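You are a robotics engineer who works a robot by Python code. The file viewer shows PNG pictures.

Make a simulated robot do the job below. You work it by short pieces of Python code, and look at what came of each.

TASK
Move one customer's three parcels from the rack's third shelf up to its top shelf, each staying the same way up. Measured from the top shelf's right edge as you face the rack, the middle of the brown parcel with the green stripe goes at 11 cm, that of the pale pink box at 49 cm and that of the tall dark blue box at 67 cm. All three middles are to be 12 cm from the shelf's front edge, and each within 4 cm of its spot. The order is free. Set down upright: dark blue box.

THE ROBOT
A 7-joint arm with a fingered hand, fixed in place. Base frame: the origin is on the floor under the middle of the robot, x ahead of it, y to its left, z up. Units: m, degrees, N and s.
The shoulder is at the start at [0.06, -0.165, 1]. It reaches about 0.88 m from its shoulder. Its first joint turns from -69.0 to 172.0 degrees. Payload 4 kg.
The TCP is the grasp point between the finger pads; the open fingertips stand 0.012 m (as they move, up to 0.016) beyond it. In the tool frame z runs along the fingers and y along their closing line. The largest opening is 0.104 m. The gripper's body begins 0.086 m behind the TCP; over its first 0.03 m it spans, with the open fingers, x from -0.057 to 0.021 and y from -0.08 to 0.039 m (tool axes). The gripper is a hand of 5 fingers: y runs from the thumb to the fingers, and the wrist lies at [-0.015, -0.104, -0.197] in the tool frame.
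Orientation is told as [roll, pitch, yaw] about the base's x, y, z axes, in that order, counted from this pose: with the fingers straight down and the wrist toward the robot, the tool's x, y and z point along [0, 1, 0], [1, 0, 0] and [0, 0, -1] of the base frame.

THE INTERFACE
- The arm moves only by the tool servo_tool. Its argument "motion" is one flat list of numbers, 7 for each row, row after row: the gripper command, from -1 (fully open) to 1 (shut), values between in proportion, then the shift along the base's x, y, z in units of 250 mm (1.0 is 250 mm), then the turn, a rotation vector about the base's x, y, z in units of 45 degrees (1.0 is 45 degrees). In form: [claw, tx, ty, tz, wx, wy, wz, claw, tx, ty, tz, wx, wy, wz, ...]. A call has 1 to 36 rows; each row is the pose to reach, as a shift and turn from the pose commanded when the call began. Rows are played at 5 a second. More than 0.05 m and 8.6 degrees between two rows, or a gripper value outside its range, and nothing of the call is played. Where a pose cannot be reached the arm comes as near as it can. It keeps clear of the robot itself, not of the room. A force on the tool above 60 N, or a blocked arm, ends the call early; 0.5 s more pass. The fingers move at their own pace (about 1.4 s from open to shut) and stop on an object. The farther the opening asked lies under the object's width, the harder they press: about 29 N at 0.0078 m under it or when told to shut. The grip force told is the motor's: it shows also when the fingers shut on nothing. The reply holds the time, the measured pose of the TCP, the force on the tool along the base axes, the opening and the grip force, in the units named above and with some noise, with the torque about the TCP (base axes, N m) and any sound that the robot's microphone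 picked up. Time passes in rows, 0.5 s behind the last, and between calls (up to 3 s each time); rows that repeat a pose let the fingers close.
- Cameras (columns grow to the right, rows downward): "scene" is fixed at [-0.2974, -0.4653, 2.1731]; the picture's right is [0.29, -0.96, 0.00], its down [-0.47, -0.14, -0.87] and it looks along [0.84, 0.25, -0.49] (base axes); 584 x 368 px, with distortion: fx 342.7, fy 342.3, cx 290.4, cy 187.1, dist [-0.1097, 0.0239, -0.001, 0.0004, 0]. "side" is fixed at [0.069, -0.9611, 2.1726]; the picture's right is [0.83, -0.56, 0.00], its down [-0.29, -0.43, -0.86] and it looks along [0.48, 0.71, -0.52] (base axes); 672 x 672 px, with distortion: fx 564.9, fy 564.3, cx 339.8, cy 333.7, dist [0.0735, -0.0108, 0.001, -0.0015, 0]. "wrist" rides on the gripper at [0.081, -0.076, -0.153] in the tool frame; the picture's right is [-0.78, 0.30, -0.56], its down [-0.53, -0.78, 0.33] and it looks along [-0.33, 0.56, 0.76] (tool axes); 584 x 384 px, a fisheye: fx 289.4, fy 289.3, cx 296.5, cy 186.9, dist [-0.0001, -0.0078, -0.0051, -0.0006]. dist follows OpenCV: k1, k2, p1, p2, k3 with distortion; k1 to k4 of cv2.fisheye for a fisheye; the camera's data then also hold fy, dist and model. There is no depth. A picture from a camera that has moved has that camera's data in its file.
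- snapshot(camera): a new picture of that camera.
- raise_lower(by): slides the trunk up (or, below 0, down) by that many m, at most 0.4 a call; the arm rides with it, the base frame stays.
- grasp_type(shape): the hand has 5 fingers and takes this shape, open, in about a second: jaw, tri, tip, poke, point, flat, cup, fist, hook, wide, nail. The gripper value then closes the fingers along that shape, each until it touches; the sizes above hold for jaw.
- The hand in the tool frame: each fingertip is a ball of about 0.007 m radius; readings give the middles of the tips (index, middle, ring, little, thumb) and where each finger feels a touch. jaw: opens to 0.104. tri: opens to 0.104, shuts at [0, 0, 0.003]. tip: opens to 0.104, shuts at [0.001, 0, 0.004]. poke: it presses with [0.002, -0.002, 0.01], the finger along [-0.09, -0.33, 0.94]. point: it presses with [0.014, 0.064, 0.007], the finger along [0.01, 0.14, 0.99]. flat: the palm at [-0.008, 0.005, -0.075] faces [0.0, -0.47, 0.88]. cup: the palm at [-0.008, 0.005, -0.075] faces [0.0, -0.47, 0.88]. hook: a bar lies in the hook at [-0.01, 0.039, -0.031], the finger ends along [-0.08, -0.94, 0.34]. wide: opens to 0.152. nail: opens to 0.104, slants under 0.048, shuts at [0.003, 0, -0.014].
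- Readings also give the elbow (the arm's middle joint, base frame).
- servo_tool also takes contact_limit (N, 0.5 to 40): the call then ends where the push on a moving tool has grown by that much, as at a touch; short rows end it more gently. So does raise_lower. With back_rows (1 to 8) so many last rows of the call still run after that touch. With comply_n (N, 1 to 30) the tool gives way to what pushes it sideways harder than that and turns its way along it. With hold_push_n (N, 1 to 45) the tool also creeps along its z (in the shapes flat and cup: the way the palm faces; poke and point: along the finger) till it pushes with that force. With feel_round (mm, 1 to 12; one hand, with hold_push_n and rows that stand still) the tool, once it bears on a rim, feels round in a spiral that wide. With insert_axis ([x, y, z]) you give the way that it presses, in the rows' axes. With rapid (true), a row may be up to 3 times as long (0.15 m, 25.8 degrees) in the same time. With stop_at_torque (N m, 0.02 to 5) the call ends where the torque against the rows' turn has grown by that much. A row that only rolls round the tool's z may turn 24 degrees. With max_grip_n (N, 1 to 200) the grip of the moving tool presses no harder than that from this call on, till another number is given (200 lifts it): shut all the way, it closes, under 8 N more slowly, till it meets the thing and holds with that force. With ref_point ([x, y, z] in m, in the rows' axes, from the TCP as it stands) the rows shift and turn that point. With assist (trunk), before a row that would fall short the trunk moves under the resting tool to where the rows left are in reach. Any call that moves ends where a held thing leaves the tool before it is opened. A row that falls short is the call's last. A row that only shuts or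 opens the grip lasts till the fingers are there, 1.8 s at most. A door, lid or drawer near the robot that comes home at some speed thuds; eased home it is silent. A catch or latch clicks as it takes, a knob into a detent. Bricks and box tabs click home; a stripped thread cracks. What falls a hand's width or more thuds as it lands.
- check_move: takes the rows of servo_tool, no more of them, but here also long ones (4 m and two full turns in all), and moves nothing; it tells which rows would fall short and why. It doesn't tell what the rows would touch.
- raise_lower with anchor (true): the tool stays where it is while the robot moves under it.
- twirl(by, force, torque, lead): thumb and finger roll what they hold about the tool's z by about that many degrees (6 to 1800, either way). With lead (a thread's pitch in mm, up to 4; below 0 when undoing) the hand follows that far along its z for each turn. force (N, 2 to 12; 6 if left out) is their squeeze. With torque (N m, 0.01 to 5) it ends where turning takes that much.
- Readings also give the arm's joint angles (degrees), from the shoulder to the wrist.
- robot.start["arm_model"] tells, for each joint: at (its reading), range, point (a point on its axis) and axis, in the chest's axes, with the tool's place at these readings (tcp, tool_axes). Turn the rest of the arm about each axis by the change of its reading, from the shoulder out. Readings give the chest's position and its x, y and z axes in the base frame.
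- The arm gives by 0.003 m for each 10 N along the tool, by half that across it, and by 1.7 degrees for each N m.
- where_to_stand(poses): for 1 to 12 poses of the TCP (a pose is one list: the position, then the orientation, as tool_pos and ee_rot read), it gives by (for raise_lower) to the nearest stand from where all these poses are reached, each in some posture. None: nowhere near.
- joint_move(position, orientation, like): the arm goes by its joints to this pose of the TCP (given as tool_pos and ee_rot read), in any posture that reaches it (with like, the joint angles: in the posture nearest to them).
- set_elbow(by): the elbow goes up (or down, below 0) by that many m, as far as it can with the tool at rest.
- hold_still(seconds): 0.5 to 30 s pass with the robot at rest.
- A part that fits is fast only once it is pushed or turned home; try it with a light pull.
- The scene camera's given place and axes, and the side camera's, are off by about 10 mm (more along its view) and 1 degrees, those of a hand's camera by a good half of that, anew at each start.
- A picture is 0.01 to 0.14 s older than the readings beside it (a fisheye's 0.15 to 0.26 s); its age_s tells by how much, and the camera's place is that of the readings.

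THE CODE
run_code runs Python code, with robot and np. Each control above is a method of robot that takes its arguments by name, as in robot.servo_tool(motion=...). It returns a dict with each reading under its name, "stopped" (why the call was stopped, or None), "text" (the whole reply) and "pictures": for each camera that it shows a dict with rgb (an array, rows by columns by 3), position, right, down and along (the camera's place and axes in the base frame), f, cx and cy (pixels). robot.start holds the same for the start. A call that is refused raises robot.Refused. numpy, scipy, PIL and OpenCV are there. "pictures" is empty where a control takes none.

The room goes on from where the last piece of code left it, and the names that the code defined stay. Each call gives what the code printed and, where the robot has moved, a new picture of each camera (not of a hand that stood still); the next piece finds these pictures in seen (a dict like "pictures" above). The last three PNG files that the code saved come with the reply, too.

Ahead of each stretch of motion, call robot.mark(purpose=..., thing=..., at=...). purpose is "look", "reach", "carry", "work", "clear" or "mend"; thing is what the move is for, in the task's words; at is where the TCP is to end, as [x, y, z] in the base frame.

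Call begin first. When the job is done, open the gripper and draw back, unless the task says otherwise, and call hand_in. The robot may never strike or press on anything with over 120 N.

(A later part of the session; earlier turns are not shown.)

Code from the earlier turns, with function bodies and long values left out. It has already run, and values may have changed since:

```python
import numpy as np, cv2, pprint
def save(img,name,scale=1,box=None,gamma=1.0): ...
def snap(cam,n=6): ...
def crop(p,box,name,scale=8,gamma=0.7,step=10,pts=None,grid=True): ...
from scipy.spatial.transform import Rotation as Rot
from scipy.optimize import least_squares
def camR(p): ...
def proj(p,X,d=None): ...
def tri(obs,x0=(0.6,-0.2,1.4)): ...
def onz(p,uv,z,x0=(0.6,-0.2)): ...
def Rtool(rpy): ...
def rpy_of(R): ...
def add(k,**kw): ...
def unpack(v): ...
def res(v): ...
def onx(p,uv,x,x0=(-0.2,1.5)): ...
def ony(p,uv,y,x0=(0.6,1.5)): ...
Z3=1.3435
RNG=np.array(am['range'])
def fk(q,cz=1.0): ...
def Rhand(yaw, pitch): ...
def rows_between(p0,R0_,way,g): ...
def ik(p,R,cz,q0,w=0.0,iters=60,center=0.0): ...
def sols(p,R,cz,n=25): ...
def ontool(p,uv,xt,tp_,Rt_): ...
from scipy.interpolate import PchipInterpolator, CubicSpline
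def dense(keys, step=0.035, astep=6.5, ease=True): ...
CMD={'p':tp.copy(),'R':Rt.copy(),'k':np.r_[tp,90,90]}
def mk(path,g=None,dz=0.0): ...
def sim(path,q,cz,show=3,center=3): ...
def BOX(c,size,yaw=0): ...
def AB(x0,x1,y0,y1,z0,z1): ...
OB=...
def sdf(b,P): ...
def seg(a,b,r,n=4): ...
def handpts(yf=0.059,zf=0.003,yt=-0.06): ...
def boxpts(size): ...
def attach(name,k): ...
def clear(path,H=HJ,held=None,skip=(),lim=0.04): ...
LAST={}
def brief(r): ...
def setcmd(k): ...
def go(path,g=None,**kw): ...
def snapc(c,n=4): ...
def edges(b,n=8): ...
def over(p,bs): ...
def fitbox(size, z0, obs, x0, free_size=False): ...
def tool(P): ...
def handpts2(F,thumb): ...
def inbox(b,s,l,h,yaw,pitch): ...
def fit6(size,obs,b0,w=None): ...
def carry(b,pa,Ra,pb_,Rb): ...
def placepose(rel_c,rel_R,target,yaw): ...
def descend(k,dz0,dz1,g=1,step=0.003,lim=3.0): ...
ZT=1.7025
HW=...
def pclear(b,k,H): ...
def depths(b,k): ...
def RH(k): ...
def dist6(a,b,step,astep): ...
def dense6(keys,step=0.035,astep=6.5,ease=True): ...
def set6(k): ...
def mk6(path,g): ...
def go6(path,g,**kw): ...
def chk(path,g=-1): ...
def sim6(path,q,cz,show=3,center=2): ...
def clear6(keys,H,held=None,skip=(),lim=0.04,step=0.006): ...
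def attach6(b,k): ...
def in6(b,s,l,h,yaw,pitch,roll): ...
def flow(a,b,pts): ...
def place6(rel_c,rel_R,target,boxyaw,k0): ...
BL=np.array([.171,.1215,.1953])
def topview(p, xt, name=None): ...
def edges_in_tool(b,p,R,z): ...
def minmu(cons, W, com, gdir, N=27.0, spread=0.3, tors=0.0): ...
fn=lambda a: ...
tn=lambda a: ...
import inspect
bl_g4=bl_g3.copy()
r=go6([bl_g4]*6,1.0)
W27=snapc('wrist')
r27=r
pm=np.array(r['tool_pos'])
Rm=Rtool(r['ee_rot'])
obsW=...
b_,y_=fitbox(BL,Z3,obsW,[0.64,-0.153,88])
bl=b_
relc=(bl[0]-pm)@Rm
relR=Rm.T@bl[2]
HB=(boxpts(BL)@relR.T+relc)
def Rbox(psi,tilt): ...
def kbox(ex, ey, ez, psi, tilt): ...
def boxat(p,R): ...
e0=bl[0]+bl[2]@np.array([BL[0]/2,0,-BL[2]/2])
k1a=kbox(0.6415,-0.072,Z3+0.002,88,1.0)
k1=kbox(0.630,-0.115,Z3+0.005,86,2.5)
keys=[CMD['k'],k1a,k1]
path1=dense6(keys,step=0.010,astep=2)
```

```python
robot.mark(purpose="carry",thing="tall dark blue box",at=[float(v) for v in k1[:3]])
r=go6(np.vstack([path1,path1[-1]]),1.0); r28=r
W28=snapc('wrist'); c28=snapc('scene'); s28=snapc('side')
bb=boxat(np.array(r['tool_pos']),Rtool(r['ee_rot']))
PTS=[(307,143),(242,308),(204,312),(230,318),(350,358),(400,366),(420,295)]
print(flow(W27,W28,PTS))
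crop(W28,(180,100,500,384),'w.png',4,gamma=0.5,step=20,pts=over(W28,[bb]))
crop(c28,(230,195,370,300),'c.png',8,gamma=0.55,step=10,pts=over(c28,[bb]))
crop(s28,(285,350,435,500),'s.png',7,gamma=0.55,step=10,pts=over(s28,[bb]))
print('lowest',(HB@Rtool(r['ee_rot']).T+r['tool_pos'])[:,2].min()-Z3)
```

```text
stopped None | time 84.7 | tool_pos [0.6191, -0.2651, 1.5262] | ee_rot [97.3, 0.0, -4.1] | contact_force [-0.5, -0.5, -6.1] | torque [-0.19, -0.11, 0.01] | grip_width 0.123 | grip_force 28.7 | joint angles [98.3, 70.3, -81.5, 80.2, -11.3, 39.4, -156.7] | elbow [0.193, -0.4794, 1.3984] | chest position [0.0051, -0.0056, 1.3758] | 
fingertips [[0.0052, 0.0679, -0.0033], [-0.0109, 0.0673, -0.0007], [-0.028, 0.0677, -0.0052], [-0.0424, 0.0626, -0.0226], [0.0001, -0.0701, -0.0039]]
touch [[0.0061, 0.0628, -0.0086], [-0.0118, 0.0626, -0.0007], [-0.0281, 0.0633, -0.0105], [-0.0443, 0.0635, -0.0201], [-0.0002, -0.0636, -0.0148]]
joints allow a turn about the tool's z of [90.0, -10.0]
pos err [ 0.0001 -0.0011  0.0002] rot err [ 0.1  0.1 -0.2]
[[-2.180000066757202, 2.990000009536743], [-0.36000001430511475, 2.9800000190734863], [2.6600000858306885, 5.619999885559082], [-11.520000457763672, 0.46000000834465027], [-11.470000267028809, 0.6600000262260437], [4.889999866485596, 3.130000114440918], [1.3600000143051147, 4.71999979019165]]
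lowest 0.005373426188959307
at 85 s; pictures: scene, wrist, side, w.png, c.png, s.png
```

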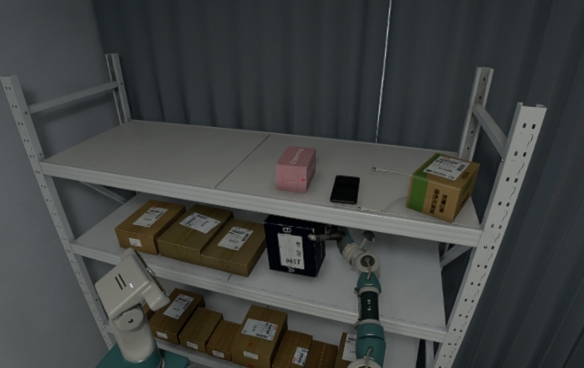

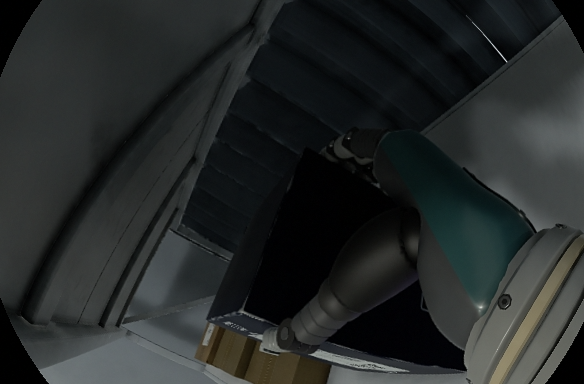

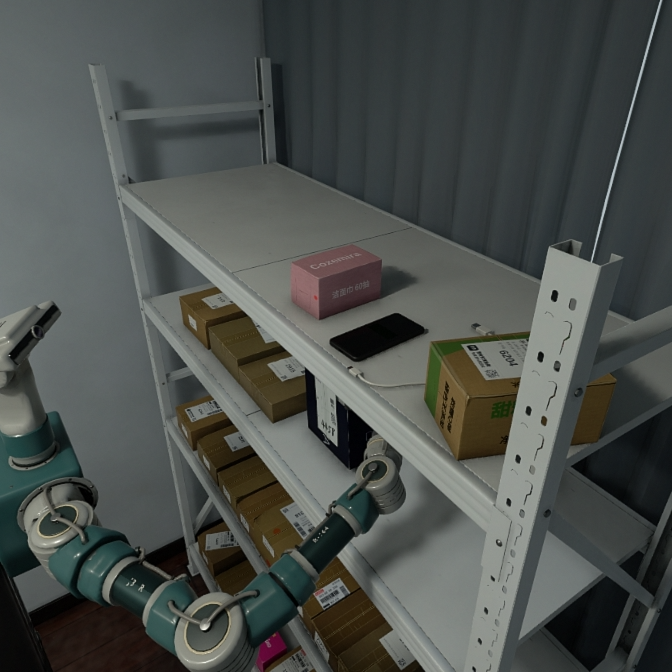

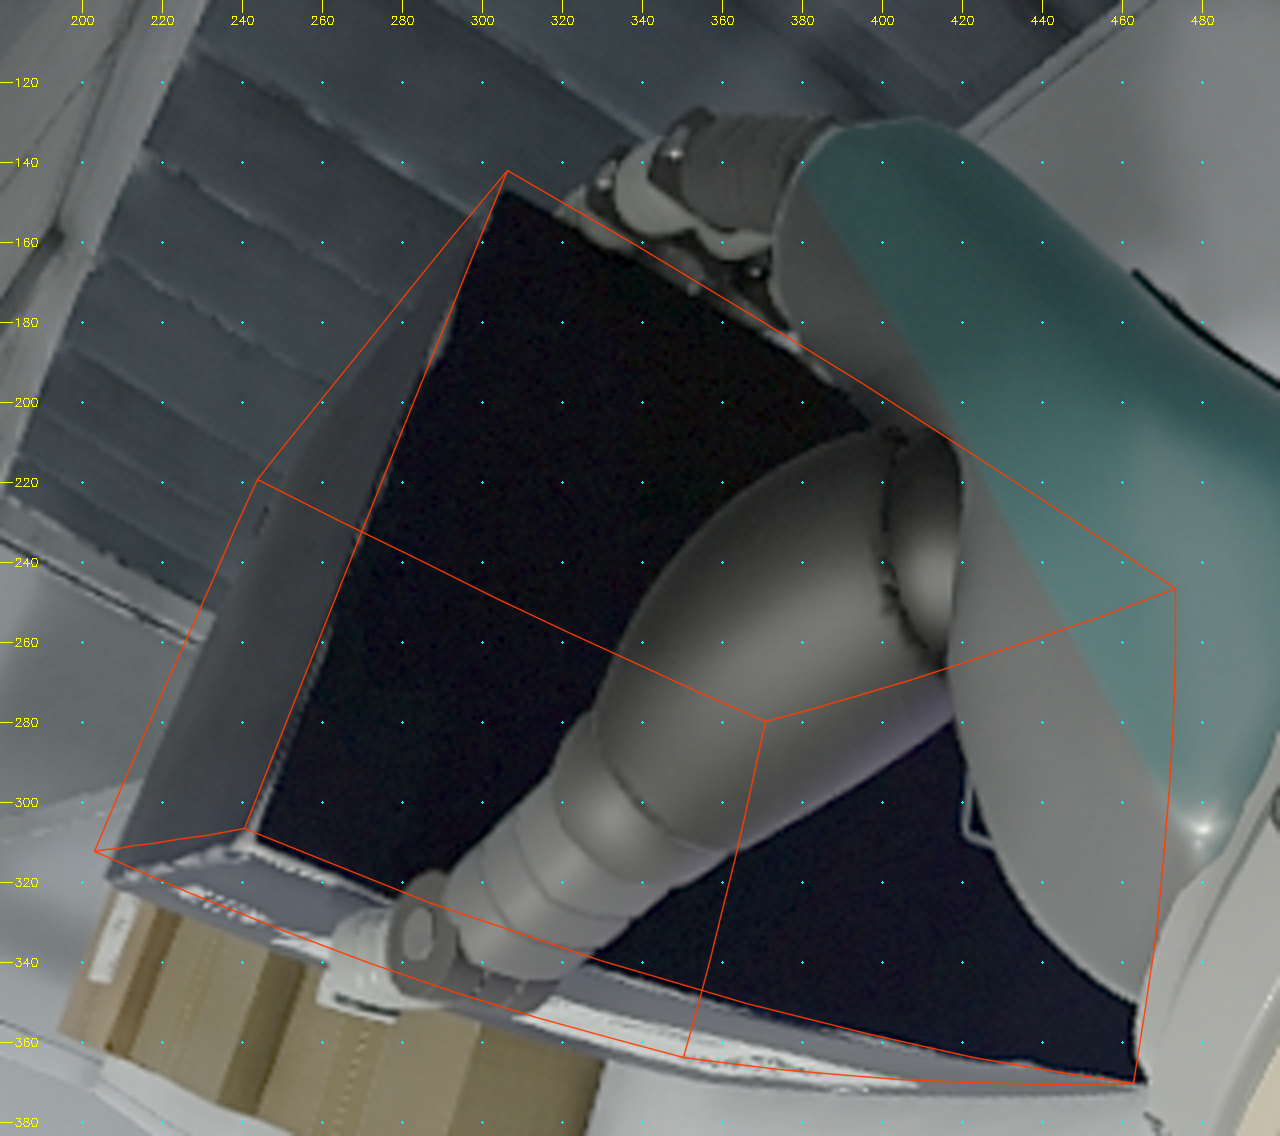

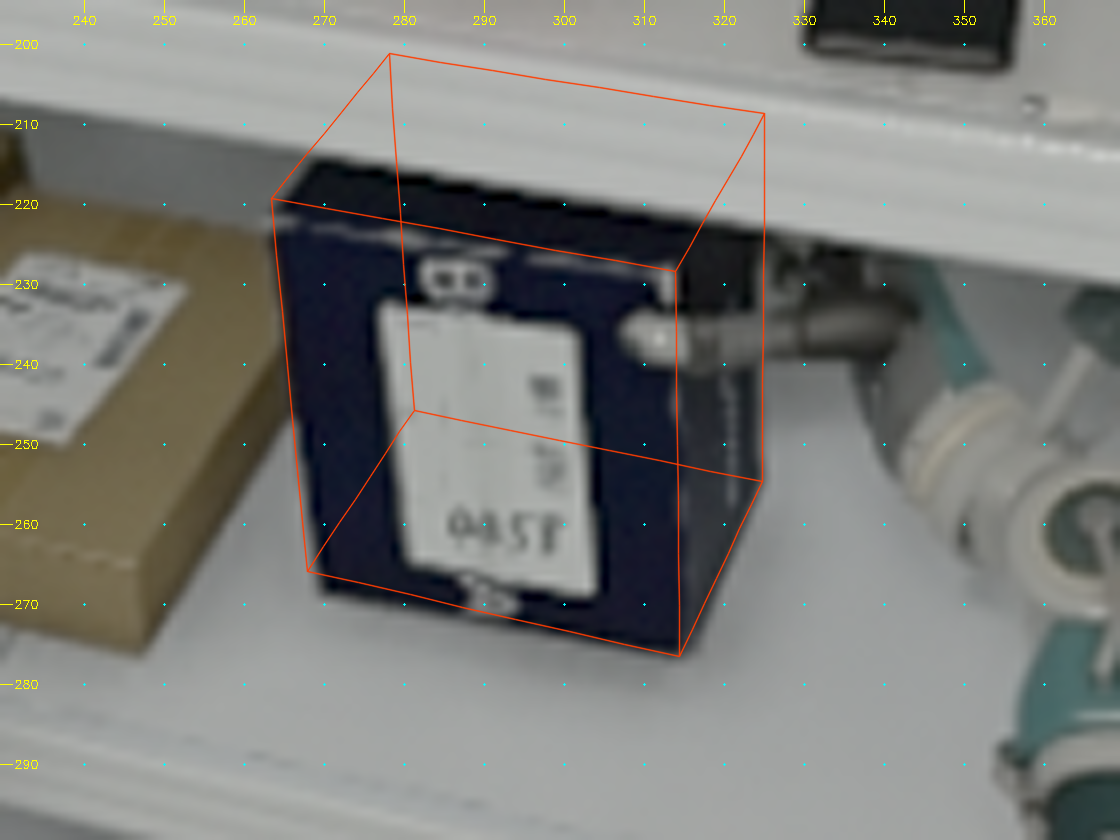

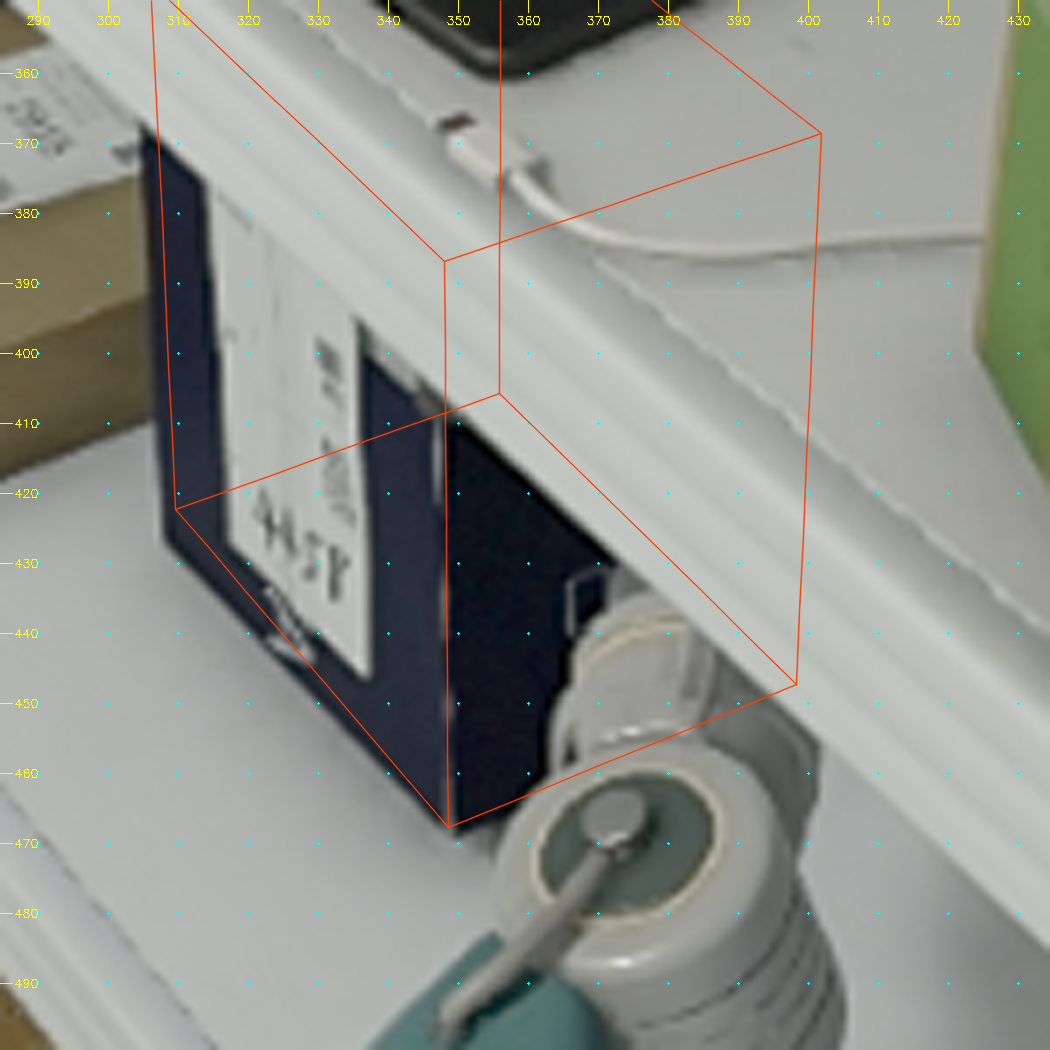

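```python
print(r28['text'])
pm=np.array(r28['tool_pos']); Rm=Rtool(r28['ee_rot'])
obs=[(W28,(-1,-1,1),np.array([305,145.8])),(W28,(-1,1,1),np.array([241.5,311.])),(W28,(1,1,1),np.array([206,318.5])),(W28,(-1,1,-1),np.array([466.5,370.5])),
     (c28,(1,1,-1),np.array([269.5,268.3])),(c28,(-1,1,-1),np.array([315.5,276.5])),(s28,(1,1,-1),np.array([308,427.])),(s28,(-1,1,-1),np.array([349.3,468.5]))]
b28=fit6(BL,obs,bb)
print(((boxpts(BL)@b28[2].T+b28[0])[:,2].min()-Z3), [(b28[0]+b28[2]@(b28[1]*np.array([1,s,-1])))[2]-Z3 for s in(1,-1)])
relc2=(b28[0]-pm)@Rm; relR2=Rm.T@b28[2]; print(relc2,relc,Rot.from_matrix(relR2@relR.T).as_rotvec(degrees=True))
def edgez(rc,rR,side,xs):
    p0=rc+rR@np.array([-BL[0]/2,side*BL[1]/2,0]); d=rR[:,2]
    return [(p0+d*(x-p0[0])/d[0]).round(4) for x in xs]
print('back',edgez(relc2,relR2,-1,[0.006,-0.011,-0.028,-0.043]),'front',edgez(relc2,relR2,1,[0]))
print('back',edgez(relc,relR,-1,[0.006,-0.011,-0.028,-0.043]),'front',edgez(relc,relR,1,[0]))
t=np.tan(np.radians(9))
cons=[((0.006,0.062,-0.009),(-0.2*t,-1,t)),((-0.011,0.062,-0.001),(0,-1,0)),((-0.028,0.062,-0.011),(-0.2*t,-1,t)),((-0.044,0.062,-0.02),(-0.2*t,-1,t)),((0,-0.062,-0.0148),(0,1,0.15))]
g=np.array([0,0,-1.])@Rm; h=np.array([0,1.,0])@Rm
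for sp in (0.3,0.7,1.5):
    print('spread',sp,'now',[minmu(cons,6.1,h*0.031,g,N=28,spread=sp,tors=to) for to in(0,0.004)])
    for tilt in (30,35,40,45,50,55):
        gd=relR2@(Rbox(0,tilt).T@np.array([0,0,-1.]))
        print('  ',tilt,[minmu(cons,9.5,relc2,gd,N=28,spread=sp,tors=to) for to in(0,0.004)])
```

```text
time: 84.7
tool_pos: [0.6191, -0.2651, 1.5262]
ee_rot: [97.3, 0.0, -4.1]
contact_force: [-0.5, -0.5, -6.1]
torque: [-0.19, -0.11, 0.01]
grip_width: 0.123
grip_force: 28.7
shape: wide
fingertips: [[0.0052, 0.0679, -0.0033], [-0.0109, 0.0673, -0.0007], [-0.028, 0.0677, -0.0052], [-0.0424, 0.0626, -0.0226], [0.0001, -0.0701, -0.0039]]
touch: [[0.0061, 0.0628, -0.0086], [-0.0118, 0.0626, -0.0007], [-0.0281, 0.0633, -0.0105], [-0.0443, 0.0635, -0.0201], [-0.0002, -0.0636, -0.0148]]
joint angles: [98.3, 70.3, -81.5, 80.2, -11.3, 39.4, -156.7]
elbow: [0.193, -0.4794, 1.3984]
joints allow a turn about the tool's z of: [90.0, -10.0]
trunk travel left (down, up): [-0.871, 0.039]
chest position: [0.0051, -0.0056, 1.3758]
chest axes: [[1.0, -0.0001, -0.0031], [0.0001, 1.0, 0.0041], [0.0031, -0.0041, 1.0]]
c [ 0.6218 -0.1973  1.4472] rpy [-0.2  3.7 86.9] res [-0.4  0.5  0.1 -0.4 -0.2 -0.1  0.6  0.4 -0.9 -0.4  0.   0.7  1.  -1.4  0.1  1. ]
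0.0004935891231647727 [np.float64(0.0004935891231647727), np.float64(0.0009619773041846802)]
[-0.087  -0.0021  0.0572] [-0.0841  0.0006  0.0581] [ 1.1568 -1.3137 -0.1827]
back [array([ 0.006 ,  0.0598, -0.0107]), array([-0.011 ,  0.0598, -0.014 ]), array([-0.028 ,  0.0599, -0.0173]), array([-0.043 ,  0.06  , -0.0202])] front [array([ 0.    , -0.0617, -0.0141])]
back [array([ 0.006 ,  0.0613, -0.0133]), array([-0.011 ,  0.0613, -0.0162]), array([-0.028 ,  0.0613, -0.0191]), array([-0.043 ,  0.0612, -0.0217])] front [array([ 0.    , -0.0602, -0.0141])]
spread 0.3 now [0.57, 0.44]
   30 [0.83, 0.69]
   35 [0.7, 0.57]
   40 [0.58, 0.47]
   45 [0.48, 0.4]
   50 [0.4, 0.39]
   55 [0.44, 0.39]
spread 0.7 now [0.53, 0.42]
   30 [0.76, 0.65]
   35 [0.65, 0.54]
   40 [0.53, 0.43]
   45 [0.42, 0.35]
   50 [0.35, 0.35]
   55 [0.43, 0.35]
spread 1.5 now [0.51, 0.41]
   30 [0.72, 0.62]
   35 [0.62, 0.52]
   40 [0.51, 0.42]
   45 [0.41, 0.32]
   50 [0.32, 0.32]
   55 [0.42, 0.32]
at 85 s; pictures: none, as the robot has not moved
```

```python
r=robot.hold_still(seconds=2.0); print(r['text']); LAST['r']=r; r29=r
W29=snapc('wrist')
PTS=[(305,146),(242,311),(262,314),(330,355),(400,368),(421,300),(300,175)]
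print(flow(W28,W29,PTS))
```

```text
time: 86.7
tool_pos: [0.6196, -0.265, 1.5265]
ee_rot: [97.3, 0.1, -4.1]
contact_force: [1.0, 1.0, -4.1]
mean force: [0.22, 0.37, -5.28]
torque: [-0.03, -0.24, -0.05]
grip_width: 0.1231
grip_force: 29.3
shape: wide
fingertips: [[0.0059, 0.068, -0.003], [-0.0109, 0.0673, -0.0007], [-0.0285, 0.067, -0.0037], [-0.0439, 0.0642, -0.0247], [0.0001, -0.0701, -0.0039]]
touch: [[0.0063, 0.0632, -0.0092], [-0.0116, 0.0619, -0.0008], [-0.028, 0.0613, -0.0103], [-0.0446, 0.063, -0.0199], [-0.0002, -0.0622, -0.0153]]
joint angles: [98.4, 70.2, -81.6, 80.0, -11.4, 39.5, -156.5]
elbow: [0.1935, -0.4788, 1.3999]
trunk travel left (down, up): [-0.871, 0.039]
chest position: [0.0051, -0.0054, 1.3758]
chest axes: [[1.0, 0.0, -0.003], [0.0, 1.0, 0.004], [0.003, -0.004, 1.0]]
[[-0.5899999737739563, 0.18000000715255737], [-0.8999999761581421, -0.17000000178813934], [-0.6499999761581421, -0.07000000029802322], [-1.0700000524520874, 0.05000000074505806], [1.5099999904632568, 0.6100000143051147], [0.3700000047683716, 0.8700000047683716], [-0.029999999329447746, -1.1799999475479126]]
at 87 s; pictures: scene, wrist, side
```

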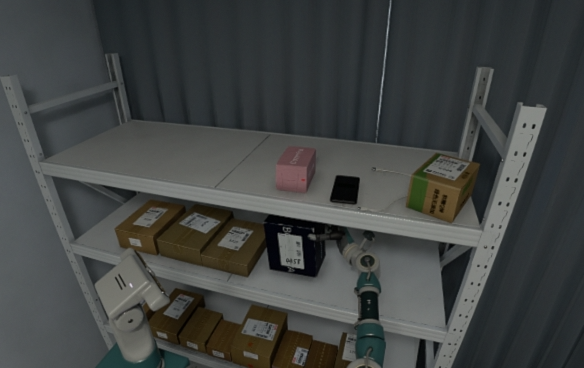

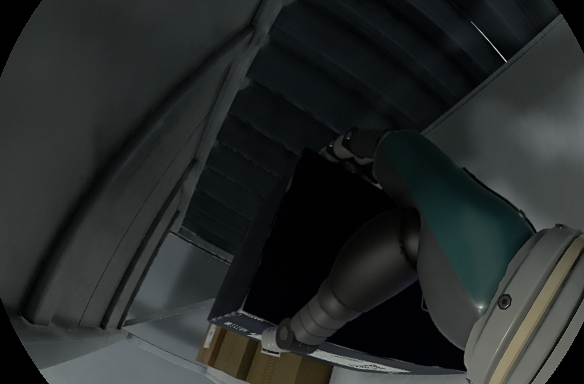

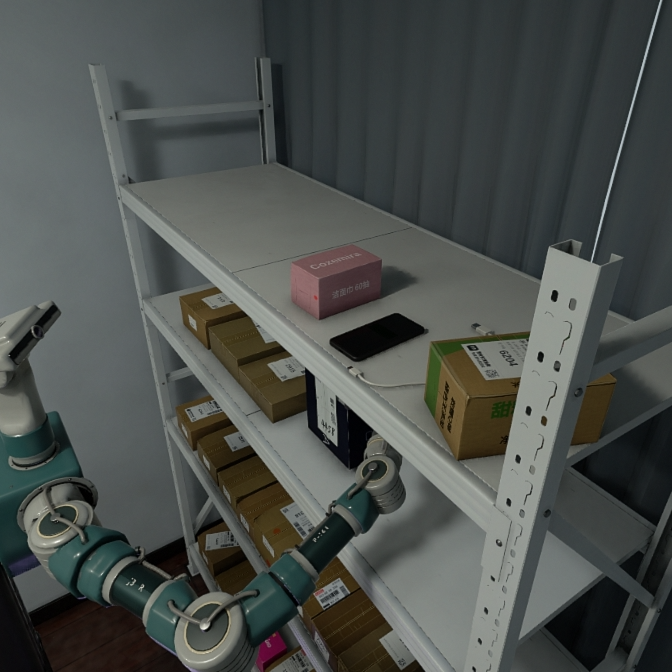

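```python
from scipy.ndimage import map_coordinates, gaussian_filter
def wcam(p):
    return p
def tool2pix(P,p=W28,pm=np.array(r28['tool_pos']),Rm=Rtool(r28['ee_rot'])): return proj(p,np.atleast_2d(P)@Rm.T+pm)
def G(p): 
    g=p['rgb'].mean(2); return gaussian_filter(np.sqrt(g/np.median(g[250:300,425:470])+0.01),0.7)
h=np.array(BL)/2
def seg(a,b,t0,t1,n): return [ (np.array(a)+(np.array(b)-np.array(a))*t, np.array(b,float)-np.array(a)) for t in np.linspace(t0,t1,n)]
SEG={'top-near':seg([-1,-1,1],[-1,1,1],0.1,0.9,14),'front-near':seg([-1,1,1],[-1,1,-1],0.03,0.08,2)+seg([-1,1,1],[-1,1,-1],0.35,0.85,10),
     'back-near':seg([-1,-1,1],[-1,-1,-1],0.015,0.06,3),'top-front':seg([-1,1,1],[1,1,1],0.1,0.8,6)}
def shifts(A,B,rc,rR,show=False):
    ga,gb=G(A),G(B); out=[]
    for name,S in SEG.items():
        for s,d in S:
            P=rc+rR@(s*h); uv=tool2pix(P)[0]; t=tool2pix(P+rR@(d*h)*0.01)[0]-uv; t/=np.linalg.norm(t); n=np.array([-t[1],t[0]])
            xs=np.arange(-5,5.01,.25)
            def prof(g,o): 
                Q=uv+(xs[:,None,None]+o)*n+np.arange(-3,4)[None,:,None]*t; return map_coordinates(g,[Q[...,1],Q[...,0]],order=1).mean(1)
            pa=np.gradient(prof(ga,0)); os_=np.arange(-7,7.01,.05); c=[np.corrcoef(pa,np.gradient(prof(gb,o)))[0,1] for o in os_]
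            out.append((name,s,n,os_[np.argmax(c)],max(c)))
    if show:
        for name in SEG: print(name,[round(float(o[3]),2) for o in out if o[0]==name])
    return out
def slip(A,B,rc,rR,show=True):
    o=[x for x in shifts(A,B,rc,rR,show) if x[4]>0.8]; piv=np.array([-0.005,0,-0.012])
    def mv(v): R=Rot.from_rotvec(np.radians(v[3:])).as_matrix(); return piv+R@(rc-piv)+v[:3]/1000,R@rR
    def f(v):
        c,R=mv(v); return np.r_[[(tool2pix(c+R@(s*h))[0]-tool2pix(rc+rR@(s*h))[0])@n-d for _,s,n,d,_ in o],v[:3]*0.1,v[3:]*0.1]
    r=least_squares(f,np.zeros(6),loss='soft_l1',f_scale=0.3); print('shift mm',r.x[:3].round(2),'rot deg',r.x[3:].round(2),'rms',r.fun[:-6].std().round(2),len(o))
    return mv(r.x)
_=slip(W27,W28,relc,relR); relc3,relR3=slip(W28,W29,relc2,relR2)
W29b=snapc('wrist'); _=slip(W29,W29b,relc2,relR2)
```

```text
top-near [0.3, -0.2, 1.25, 0.5, -0.1, -0.15, 0.1, 0.05, -0.2, -1.4, -0.45, -0.25, -0.75, -0.45]
front-near [2.85, 2.7, 2.05, 2.0, 1.85, 1.95, 1.45, 1.4, 1.35, 1.95, 0.75, 1.2]
back-near [4.4, 4.2, 4.2]
top-front [-3.45, -4.35, -5.15, -5.4, -5.7, -6.25]
shift mm [-0.53 -1.64  0.67] rot deg [ 1.47 -1.2   0.21] rms 0.33 35
top-near [0.35, 0.25, 0.5, 0.5, 0.55, 0.65, 0.65, 0.7, 0.7, 0.55, 0.7, 0.8, 1.05, 0.95]
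front-near [0.25, 0.25, 0.25, 0.25, 0.3, 0.25, 0.3, 0.25, 0.3, 0.5, 0.15, 0.4]
back-near [0.35, 0.3, 0.2]
top-front [0.3, -0.05, -0.2, -0.5, -0.65, -0.85]
shift mm [ 0.3  -0.13  0.  ] rot deg [-0.04 -0.74  0.15] rms 0.08 35
top-near [-0.0, -0.0, -0.0, -0.0, -0.0, -0.0, -0.05, -0.0, -0.0, 0.05, -0.05, -0.0, 0.05, -0.0]
front-near [-0.0, -0.0, -0.0, -0.0, -0.0, 0.05, -0.0, -0.0, -0.0, -0.0, -0.0, -0.0]
back-near [-0.05, -0.0, -0.0]
top-front [-0.0, -0.0, -0.0, -0.0, -0.0, -0.0]
shift mm [ 0.   -0.   -0.02] rot deg [-0.01 -0.01  0.  ] rms 0.02 35
at 87 s; pictures: none, as the robot has not moved
```

```python
relc,relR=relc3,relR3; HB=(boxpts(BL)@relR.T+relc)
pm=np.array(r29['tool_pos']); Rm=Rtool(r29['ee_rot']); b=boxat(pm,Rm)
print([(b[0]+b[2]@(b[1]*np.array([1,s,-1]))-[0,0,Z3]).round(4) for s in(1,-1)],Rot.from_matrix(b[2]).as_euler('xyz',degrees=True))
b=boxat(CMD['p'],CMD['R'])
print([(b[0]+b[2]@(b[1]*np.array([1,s,-1]))-[0,0,Z3]).round(4) for s in(1,-1)],Rot.from_matrix(b[2]).as_euler('xyz',degrees=True))
def tri(obs,x0=(0.1,0,1.6)):
    r=least_squares(lambda X:np.concatenate([proj(p,X)[0]-uv for p,uv in obs]),x0); return r.x.round(3),r.fun.round(1)
crop(c28,(80,230,200,368),'c.png',7,gamma=0.7,step=10)
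crop(s28,(0,280,130,480),'s.png',5,gamma=0.7,step=10)
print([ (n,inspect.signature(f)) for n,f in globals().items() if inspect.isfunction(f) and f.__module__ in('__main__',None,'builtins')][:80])
```

```text
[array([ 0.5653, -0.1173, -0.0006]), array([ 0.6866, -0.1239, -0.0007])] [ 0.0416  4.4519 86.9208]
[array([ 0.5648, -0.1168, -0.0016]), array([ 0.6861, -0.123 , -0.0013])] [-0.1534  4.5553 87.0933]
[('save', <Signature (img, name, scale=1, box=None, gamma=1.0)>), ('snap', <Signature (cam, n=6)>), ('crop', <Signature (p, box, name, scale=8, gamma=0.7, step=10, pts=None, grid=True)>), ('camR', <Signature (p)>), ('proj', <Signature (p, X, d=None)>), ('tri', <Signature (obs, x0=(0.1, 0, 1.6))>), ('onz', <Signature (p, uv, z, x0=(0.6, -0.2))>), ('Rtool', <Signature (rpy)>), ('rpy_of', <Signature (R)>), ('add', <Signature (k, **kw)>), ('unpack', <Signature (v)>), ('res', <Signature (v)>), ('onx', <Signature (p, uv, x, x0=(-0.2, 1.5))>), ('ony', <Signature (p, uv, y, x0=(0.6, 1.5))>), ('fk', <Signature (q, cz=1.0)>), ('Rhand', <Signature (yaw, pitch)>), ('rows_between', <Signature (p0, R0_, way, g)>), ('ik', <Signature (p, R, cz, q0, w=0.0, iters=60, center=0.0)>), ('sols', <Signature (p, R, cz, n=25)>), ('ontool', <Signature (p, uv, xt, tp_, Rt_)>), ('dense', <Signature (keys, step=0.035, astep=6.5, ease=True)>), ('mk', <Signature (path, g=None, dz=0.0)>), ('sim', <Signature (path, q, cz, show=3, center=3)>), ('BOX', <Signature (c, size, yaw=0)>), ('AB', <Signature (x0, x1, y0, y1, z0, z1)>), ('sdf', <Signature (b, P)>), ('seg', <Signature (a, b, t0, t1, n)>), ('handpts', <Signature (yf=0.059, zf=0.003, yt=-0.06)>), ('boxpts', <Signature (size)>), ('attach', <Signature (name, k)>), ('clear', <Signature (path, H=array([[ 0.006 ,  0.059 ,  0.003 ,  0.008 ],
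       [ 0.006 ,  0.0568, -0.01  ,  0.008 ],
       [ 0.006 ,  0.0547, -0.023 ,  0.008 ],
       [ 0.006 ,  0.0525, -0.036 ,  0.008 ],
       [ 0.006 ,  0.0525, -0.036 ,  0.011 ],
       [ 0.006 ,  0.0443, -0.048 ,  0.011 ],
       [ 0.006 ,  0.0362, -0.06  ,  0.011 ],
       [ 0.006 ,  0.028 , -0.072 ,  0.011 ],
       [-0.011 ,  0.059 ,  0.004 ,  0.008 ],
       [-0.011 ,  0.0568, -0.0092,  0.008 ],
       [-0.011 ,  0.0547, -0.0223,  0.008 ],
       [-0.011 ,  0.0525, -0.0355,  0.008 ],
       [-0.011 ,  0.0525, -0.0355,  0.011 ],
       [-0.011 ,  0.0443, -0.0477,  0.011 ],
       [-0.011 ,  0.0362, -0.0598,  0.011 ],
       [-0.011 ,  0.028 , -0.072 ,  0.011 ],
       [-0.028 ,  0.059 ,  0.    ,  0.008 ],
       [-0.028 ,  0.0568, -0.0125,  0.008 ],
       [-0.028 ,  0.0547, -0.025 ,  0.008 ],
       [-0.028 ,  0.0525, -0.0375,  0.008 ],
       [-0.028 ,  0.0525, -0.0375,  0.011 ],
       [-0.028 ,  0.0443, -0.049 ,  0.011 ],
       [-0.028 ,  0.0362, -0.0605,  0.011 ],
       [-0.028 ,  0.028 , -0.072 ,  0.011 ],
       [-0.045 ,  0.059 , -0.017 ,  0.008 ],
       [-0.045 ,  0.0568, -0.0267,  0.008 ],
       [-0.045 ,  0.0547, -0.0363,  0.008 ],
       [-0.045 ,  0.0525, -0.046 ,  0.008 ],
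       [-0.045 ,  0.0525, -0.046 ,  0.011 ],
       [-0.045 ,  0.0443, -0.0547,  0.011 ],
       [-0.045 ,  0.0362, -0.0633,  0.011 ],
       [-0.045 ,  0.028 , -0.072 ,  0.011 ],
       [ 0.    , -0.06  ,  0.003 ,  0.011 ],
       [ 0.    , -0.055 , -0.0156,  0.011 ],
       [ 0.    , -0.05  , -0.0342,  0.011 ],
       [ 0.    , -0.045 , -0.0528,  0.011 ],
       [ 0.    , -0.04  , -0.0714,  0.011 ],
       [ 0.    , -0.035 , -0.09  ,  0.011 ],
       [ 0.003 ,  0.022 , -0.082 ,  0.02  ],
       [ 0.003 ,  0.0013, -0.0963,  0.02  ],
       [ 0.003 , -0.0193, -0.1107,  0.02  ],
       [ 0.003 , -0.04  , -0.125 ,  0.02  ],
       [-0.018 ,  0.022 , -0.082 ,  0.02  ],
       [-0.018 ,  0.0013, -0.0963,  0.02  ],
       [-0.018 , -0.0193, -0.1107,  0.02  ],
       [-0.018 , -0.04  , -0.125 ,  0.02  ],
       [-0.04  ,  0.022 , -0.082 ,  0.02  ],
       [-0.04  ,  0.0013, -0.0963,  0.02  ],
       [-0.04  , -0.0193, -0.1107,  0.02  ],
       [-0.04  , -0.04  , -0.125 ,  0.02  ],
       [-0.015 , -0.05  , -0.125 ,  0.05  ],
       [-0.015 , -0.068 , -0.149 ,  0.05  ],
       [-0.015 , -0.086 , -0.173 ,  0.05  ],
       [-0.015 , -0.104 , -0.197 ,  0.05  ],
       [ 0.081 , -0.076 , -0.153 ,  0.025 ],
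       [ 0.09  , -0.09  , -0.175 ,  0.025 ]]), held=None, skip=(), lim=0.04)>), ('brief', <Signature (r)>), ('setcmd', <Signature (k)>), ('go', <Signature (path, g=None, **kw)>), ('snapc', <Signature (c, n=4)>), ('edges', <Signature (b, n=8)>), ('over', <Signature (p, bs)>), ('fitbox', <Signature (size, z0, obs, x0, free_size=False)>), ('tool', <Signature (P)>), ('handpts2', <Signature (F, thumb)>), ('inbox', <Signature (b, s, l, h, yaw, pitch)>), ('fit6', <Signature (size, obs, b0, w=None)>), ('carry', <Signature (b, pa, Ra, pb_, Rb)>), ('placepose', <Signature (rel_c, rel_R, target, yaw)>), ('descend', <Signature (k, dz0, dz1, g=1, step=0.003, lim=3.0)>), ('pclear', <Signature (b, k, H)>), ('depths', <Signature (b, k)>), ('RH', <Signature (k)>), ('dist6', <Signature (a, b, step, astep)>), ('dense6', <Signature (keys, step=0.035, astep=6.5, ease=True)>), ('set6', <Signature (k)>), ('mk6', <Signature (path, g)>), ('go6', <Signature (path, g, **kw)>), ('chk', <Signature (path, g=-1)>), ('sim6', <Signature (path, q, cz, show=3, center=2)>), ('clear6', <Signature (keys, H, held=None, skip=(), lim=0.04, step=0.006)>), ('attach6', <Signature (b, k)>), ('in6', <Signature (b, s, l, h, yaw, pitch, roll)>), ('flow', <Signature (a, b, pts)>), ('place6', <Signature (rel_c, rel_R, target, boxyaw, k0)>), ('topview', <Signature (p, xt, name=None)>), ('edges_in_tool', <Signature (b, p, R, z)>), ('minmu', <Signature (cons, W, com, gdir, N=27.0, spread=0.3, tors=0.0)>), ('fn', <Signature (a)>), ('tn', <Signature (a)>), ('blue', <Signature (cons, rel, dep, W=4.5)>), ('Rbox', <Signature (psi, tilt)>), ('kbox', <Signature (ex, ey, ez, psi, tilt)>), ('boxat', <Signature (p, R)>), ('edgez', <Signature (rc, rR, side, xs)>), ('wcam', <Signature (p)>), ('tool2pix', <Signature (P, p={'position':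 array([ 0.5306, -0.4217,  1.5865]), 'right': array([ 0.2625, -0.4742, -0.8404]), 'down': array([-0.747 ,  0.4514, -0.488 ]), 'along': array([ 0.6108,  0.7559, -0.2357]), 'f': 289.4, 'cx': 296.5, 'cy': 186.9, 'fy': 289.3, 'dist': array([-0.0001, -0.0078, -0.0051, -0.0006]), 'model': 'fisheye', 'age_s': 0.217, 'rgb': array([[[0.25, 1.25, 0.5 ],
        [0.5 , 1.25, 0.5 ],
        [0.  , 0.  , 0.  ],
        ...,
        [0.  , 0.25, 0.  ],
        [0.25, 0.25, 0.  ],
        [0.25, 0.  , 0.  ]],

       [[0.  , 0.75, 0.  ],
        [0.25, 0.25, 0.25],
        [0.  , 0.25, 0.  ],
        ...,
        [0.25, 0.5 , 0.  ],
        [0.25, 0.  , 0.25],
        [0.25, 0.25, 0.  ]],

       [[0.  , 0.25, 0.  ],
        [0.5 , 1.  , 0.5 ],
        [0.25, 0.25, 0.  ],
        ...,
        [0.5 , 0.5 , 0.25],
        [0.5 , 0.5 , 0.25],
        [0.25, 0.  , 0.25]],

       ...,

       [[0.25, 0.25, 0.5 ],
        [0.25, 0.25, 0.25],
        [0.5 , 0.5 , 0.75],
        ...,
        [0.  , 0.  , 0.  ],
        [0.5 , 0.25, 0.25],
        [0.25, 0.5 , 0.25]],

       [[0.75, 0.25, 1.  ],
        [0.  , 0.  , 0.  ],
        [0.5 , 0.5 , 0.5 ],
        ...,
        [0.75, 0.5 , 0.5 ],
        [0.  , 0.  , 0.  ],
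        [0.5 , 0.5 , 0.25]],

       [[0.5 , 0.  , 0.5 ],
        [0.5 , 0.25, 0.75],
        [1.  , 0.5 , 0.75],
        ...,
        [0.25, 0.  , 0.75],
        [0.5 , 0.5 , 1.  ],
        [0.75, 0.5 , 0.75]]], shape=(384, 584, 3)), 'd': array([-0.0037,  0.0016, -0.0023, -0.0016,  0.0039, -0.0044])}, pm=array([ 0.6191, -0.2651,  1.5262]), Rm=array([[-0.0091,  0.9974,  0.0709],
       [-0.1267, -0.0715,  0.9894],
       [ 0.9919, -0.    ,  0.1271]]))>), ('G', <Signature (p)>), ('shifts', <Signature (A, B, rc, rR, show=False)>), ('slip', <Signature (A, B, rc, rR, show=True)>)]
at 87 s; pictures: c.png, s.png
```

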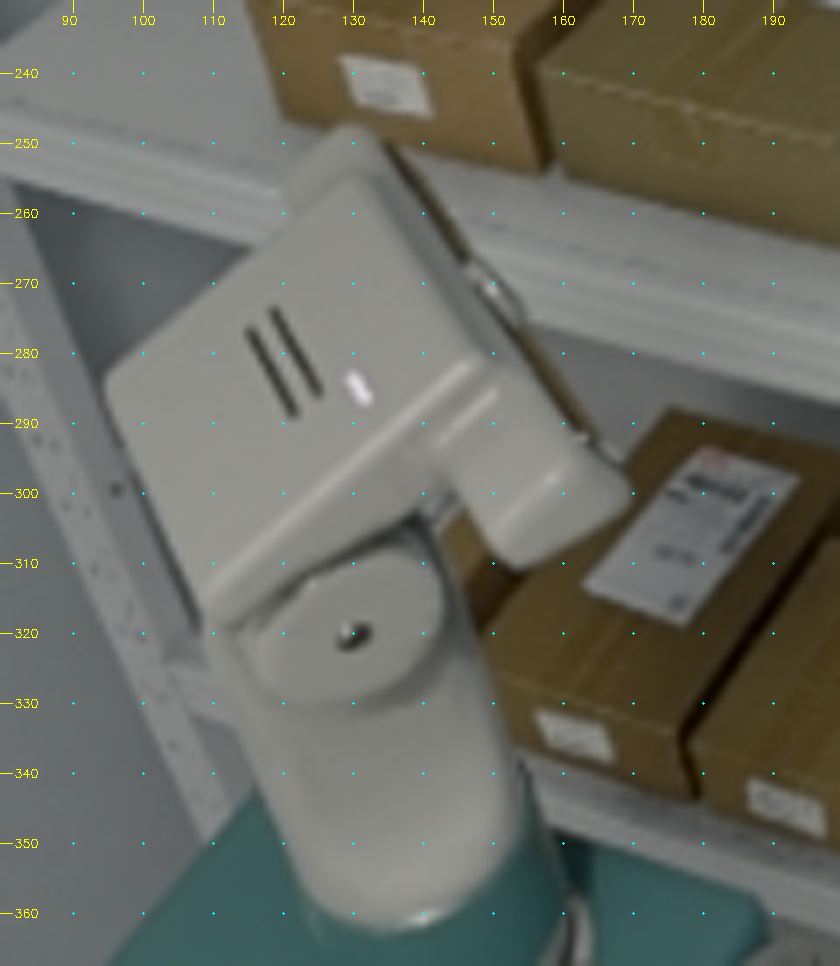

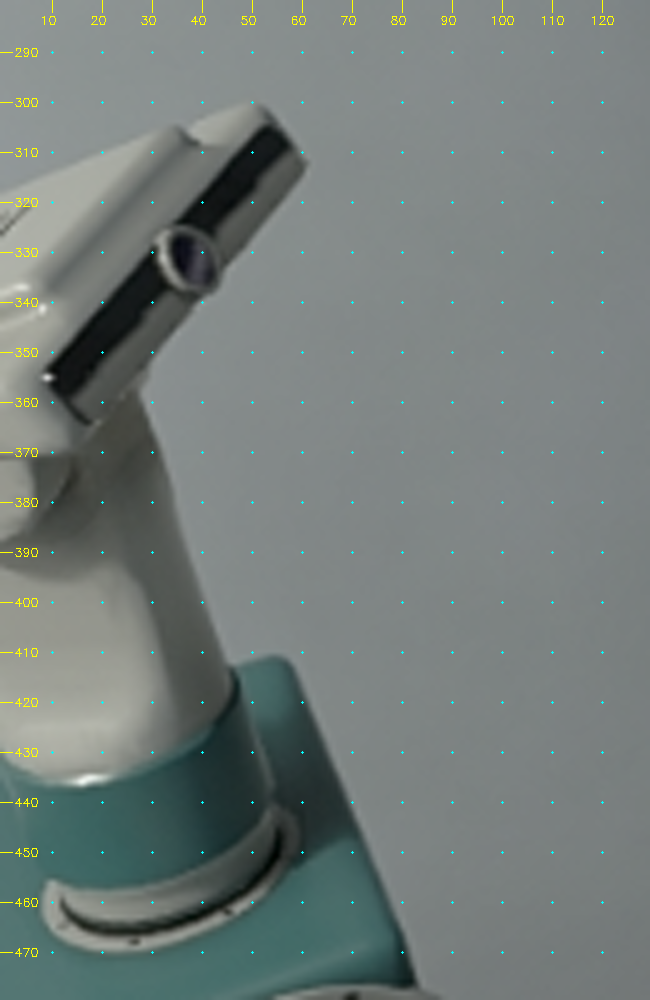

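```python
print(tri([(c28,np.array([151,271.])),(s28,np.array([38,331.]))]),tri([(c28,np.array([168,298.])),(s28,np.array([12,362.]))]))
OB['head']=(np.array([0.0,0,1.68]),np.array([0.12,0.12,0.1]),np.eye(3))
OB['b3']=(np.array([0.627,0.024,1.3722]),OB['b3'][1],OB['b3'][2])
def path_box(bk,step=0.02,astep=3.5,ease=True):
    # interpolate in box coordinates (far-bottom edge x,y,z, yaw, tilt), rows evenly spaced for the hand
    bk=np.array(bk,float); K=np.array([kbox(*b) for b in bk]); u=np.r_[0,np.cumsum([max(dist6(a,b,step,astep),np.linalg.norm(p[:3]-q[:3])/step) for a,b,p,q in zip(K[:-1],K[1:],bk[:-1],bk[1:])])]
    f=PchipInterpolator(u,bk); uu=np.linspace(0,u[-1],120); bb=f(uu); kk=np.array([kbox(*b) for b in bb])
    s=np.r_[0,np.cumsum([max(dist6(a,b,step,astep),np.linalg.norm(p[:3]-q[:3])/step) for a,b,p,q in zip(kk[:-1],kk[1:],bb[:-1],bb[1:])])]; L=s[-1]
    n=int(np.ceil(L+(2.5 if ease else 0))); w=np.ones(n)
    if ease:
        for i,c in enumerate([0.25,0.55,0.85]):
            if n>2*i+1: w[i]=min(w[i],c); w[-1-i]=min(w[-1-i],c)
    B=f(np.interp(np.cumsum(w)/w.sum()*L,s,uu)); return np.array([kbox(*b) for b in B]),B
def rowclear(path,q,cz,show=2,skip=('blue',),B=None):
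    for i,k in enumerate(path):
        q,e=ik(k[:3],RH(k),cz,q,center=0); pts=fk(q,cz)[2]
        R=RH(k); W=HW[:,:3]@R.T+k[:3]; Hb=HB@R.T+k[:3]; out={}
        A=np.vstack([np.linspace(pts[1],pts[3],8),np.linspace(pts[3],pts[5],8)])
        for n,b in OB.items():
            if n in skip: continue
            for nm,d in (('h',(sdf(b,W)-HW[:,3]).min()),('b',sdf(b,Hb).min()),('a',sdf(b,A).min()-0.055)):
                if d<0.035: out[nm+'-'+n]=round(float(d),3)
        d=sdf(boxat(k[:3],R),A).min()-0.055
        if d<0.04: out['box-arm']=round(float(d),3)
        if i%show==0 or i==len(path)-1 or e>1e-3: print(i,'' if B is None else B[i].round(3),k[:5].round(3),q.round(0),'ws %.3f'%np.linalg.norm(pts[5]-pts[1]),'el',pts[3].round(2),out,'ERR %.3f'%e if e>1e-3 else '')
    return q
np.set_printoptions(suppress=True,linewidth=220)
zs=Z3-0.001
bk=[(0.6255,-0.12,zs,87.1,4.55),(0.59,-0.16,zs,76,6),(0.545,-0.205,zs,60,15),(0.51,-0.235,zs,50,30),(0.497,-0.245,zs,48,40)]
P,B=path_box(bk); print(len(P)); q=rowclear(P,r29['joint angles'],1.3758,B=B)
```

```text
(array([ 0.116, -0.046,  1.703]), array([-0.1, -0.7, -0.1,  0.5])) (array([ 0.069, -0.117,  1.7  ]), array([-0.3, -1.4, -0.3,  1.1]))
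20
0 [ 0.623 -0.123  1.342 86.394  4.558] [ 0.615 -0.267  1.526 85.37  -7.195] [  98.   71.  -81.   79.  -11.   40. -157.] ws 0.533 el [ 0.19 -0.48  1.4 ] {'b-shelf3': -0.001} 
2 [ 0.61  -0.138  1.342 82.27   4.888] [ 0.592 -0.28   1.527 81.246 -6.864] [ 100.   77.  -83.   87.  -14.   35. -154.] ws 0.507 el [ 0.15 -0.49  1.4 ] {'b-shelf3': -0.001, 'h-topbeam': 0.034} 
4 [ 0.589 -0.161  1.342 75.766  6.05 ] [ 0.556 -0.296  1.53  74.744 -5.703] [ 104.   85.  -85.   97.  -24.   29. -144.] ws 0.467 el [ 0.1  -0.5   1.39] {'b-shelf3': -0.001, 'h-topbeam': 0.034} 
6 [ 0.571 -0.179  1.342 69.38   8.475] [ 0.526 -0.303  1.536 68.362 -3.278] [ 108.   92.  -84.  106.  -44.   26. -124.] ws 0.431 el [ 0.07 -0.5   1.38] {'b-shelf3': -0.001} 
8 [ 0.556 -0.195  1.342 63.571 12.092] [ 0.504 -0.302  1.544 62.555  0.338] [ 109.   95.  -79.  112.  -67.   29. -101.] ws 0.402 el [ 0.05 -0.5   1.38] {'b-shelf3': -0.001} 
10 [ 0.54  -0.21   1.342 58.395 16.563] [ 0.487 -0.298  1.552 57.375  4.809] [110.  96. -74. 117. -82.  37. -86.] ws 0.381 el [ 0.04 -0.5   1.38] {'b-shelf3': -0.001} 
12 [ 0.526 -0.222  1.342 54.081 21.873] [ 0.478 -0.29   1.561 53.048 10.118] [112.  94. -70. 119. -91.  48. -78.] ws 0.370 el [ 0.06 -0.5   1.38] {'b-shelf3': -0.001} 
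14 [ 0.514 -0.232  1.342 50.776 27.859] [ 0.477 -0.279  1.568 49.718 16.103] [114.  89. -67. 119. -95.  59. -74.] ws 0.370 el [ 0.08 -0.5   1.4 ] {'b-shelf3': -0.001} 
16 [ 0.503 -0.24   1.342 48.822 34.415] [ 0.482 -0.266  1.574 47.72  22.658] [117.  82. -65. 117. -98.  70. -74.] ws 0.380 el [ 0.11 -0.5   1.41] {'b-shelf3': -0.001, 'h-topbeam': 0.027, 'h-top': 0.032} 
18 [ 0.498 -0.244  1.342 48.067 39.146] [ 0.489 -0.256  1.576 46.921 27.388] [118.  77. -65. 115. -99.  77. -74.] ws 0.390 el [ 0.14 -0.49  1.43] {'b-shelf3': -0.001, 'h-topbeam': 0.015, 'h-top': 0.02} 
19 [ 0.497 -0.245  1.342 48.    40.   ] [ 0.491 -0.254  1.576 46.846 28.241] [119.  76. -65. 114. -99.  78. -74.] ws 0.392 el [ 0.14 -0.49  1.43] {'b-shelf3': -0.001, 'h-topbeam': 0.013, 'h-top': 0.018}
at 87 s; pictures: none, as the robot has not moved
```

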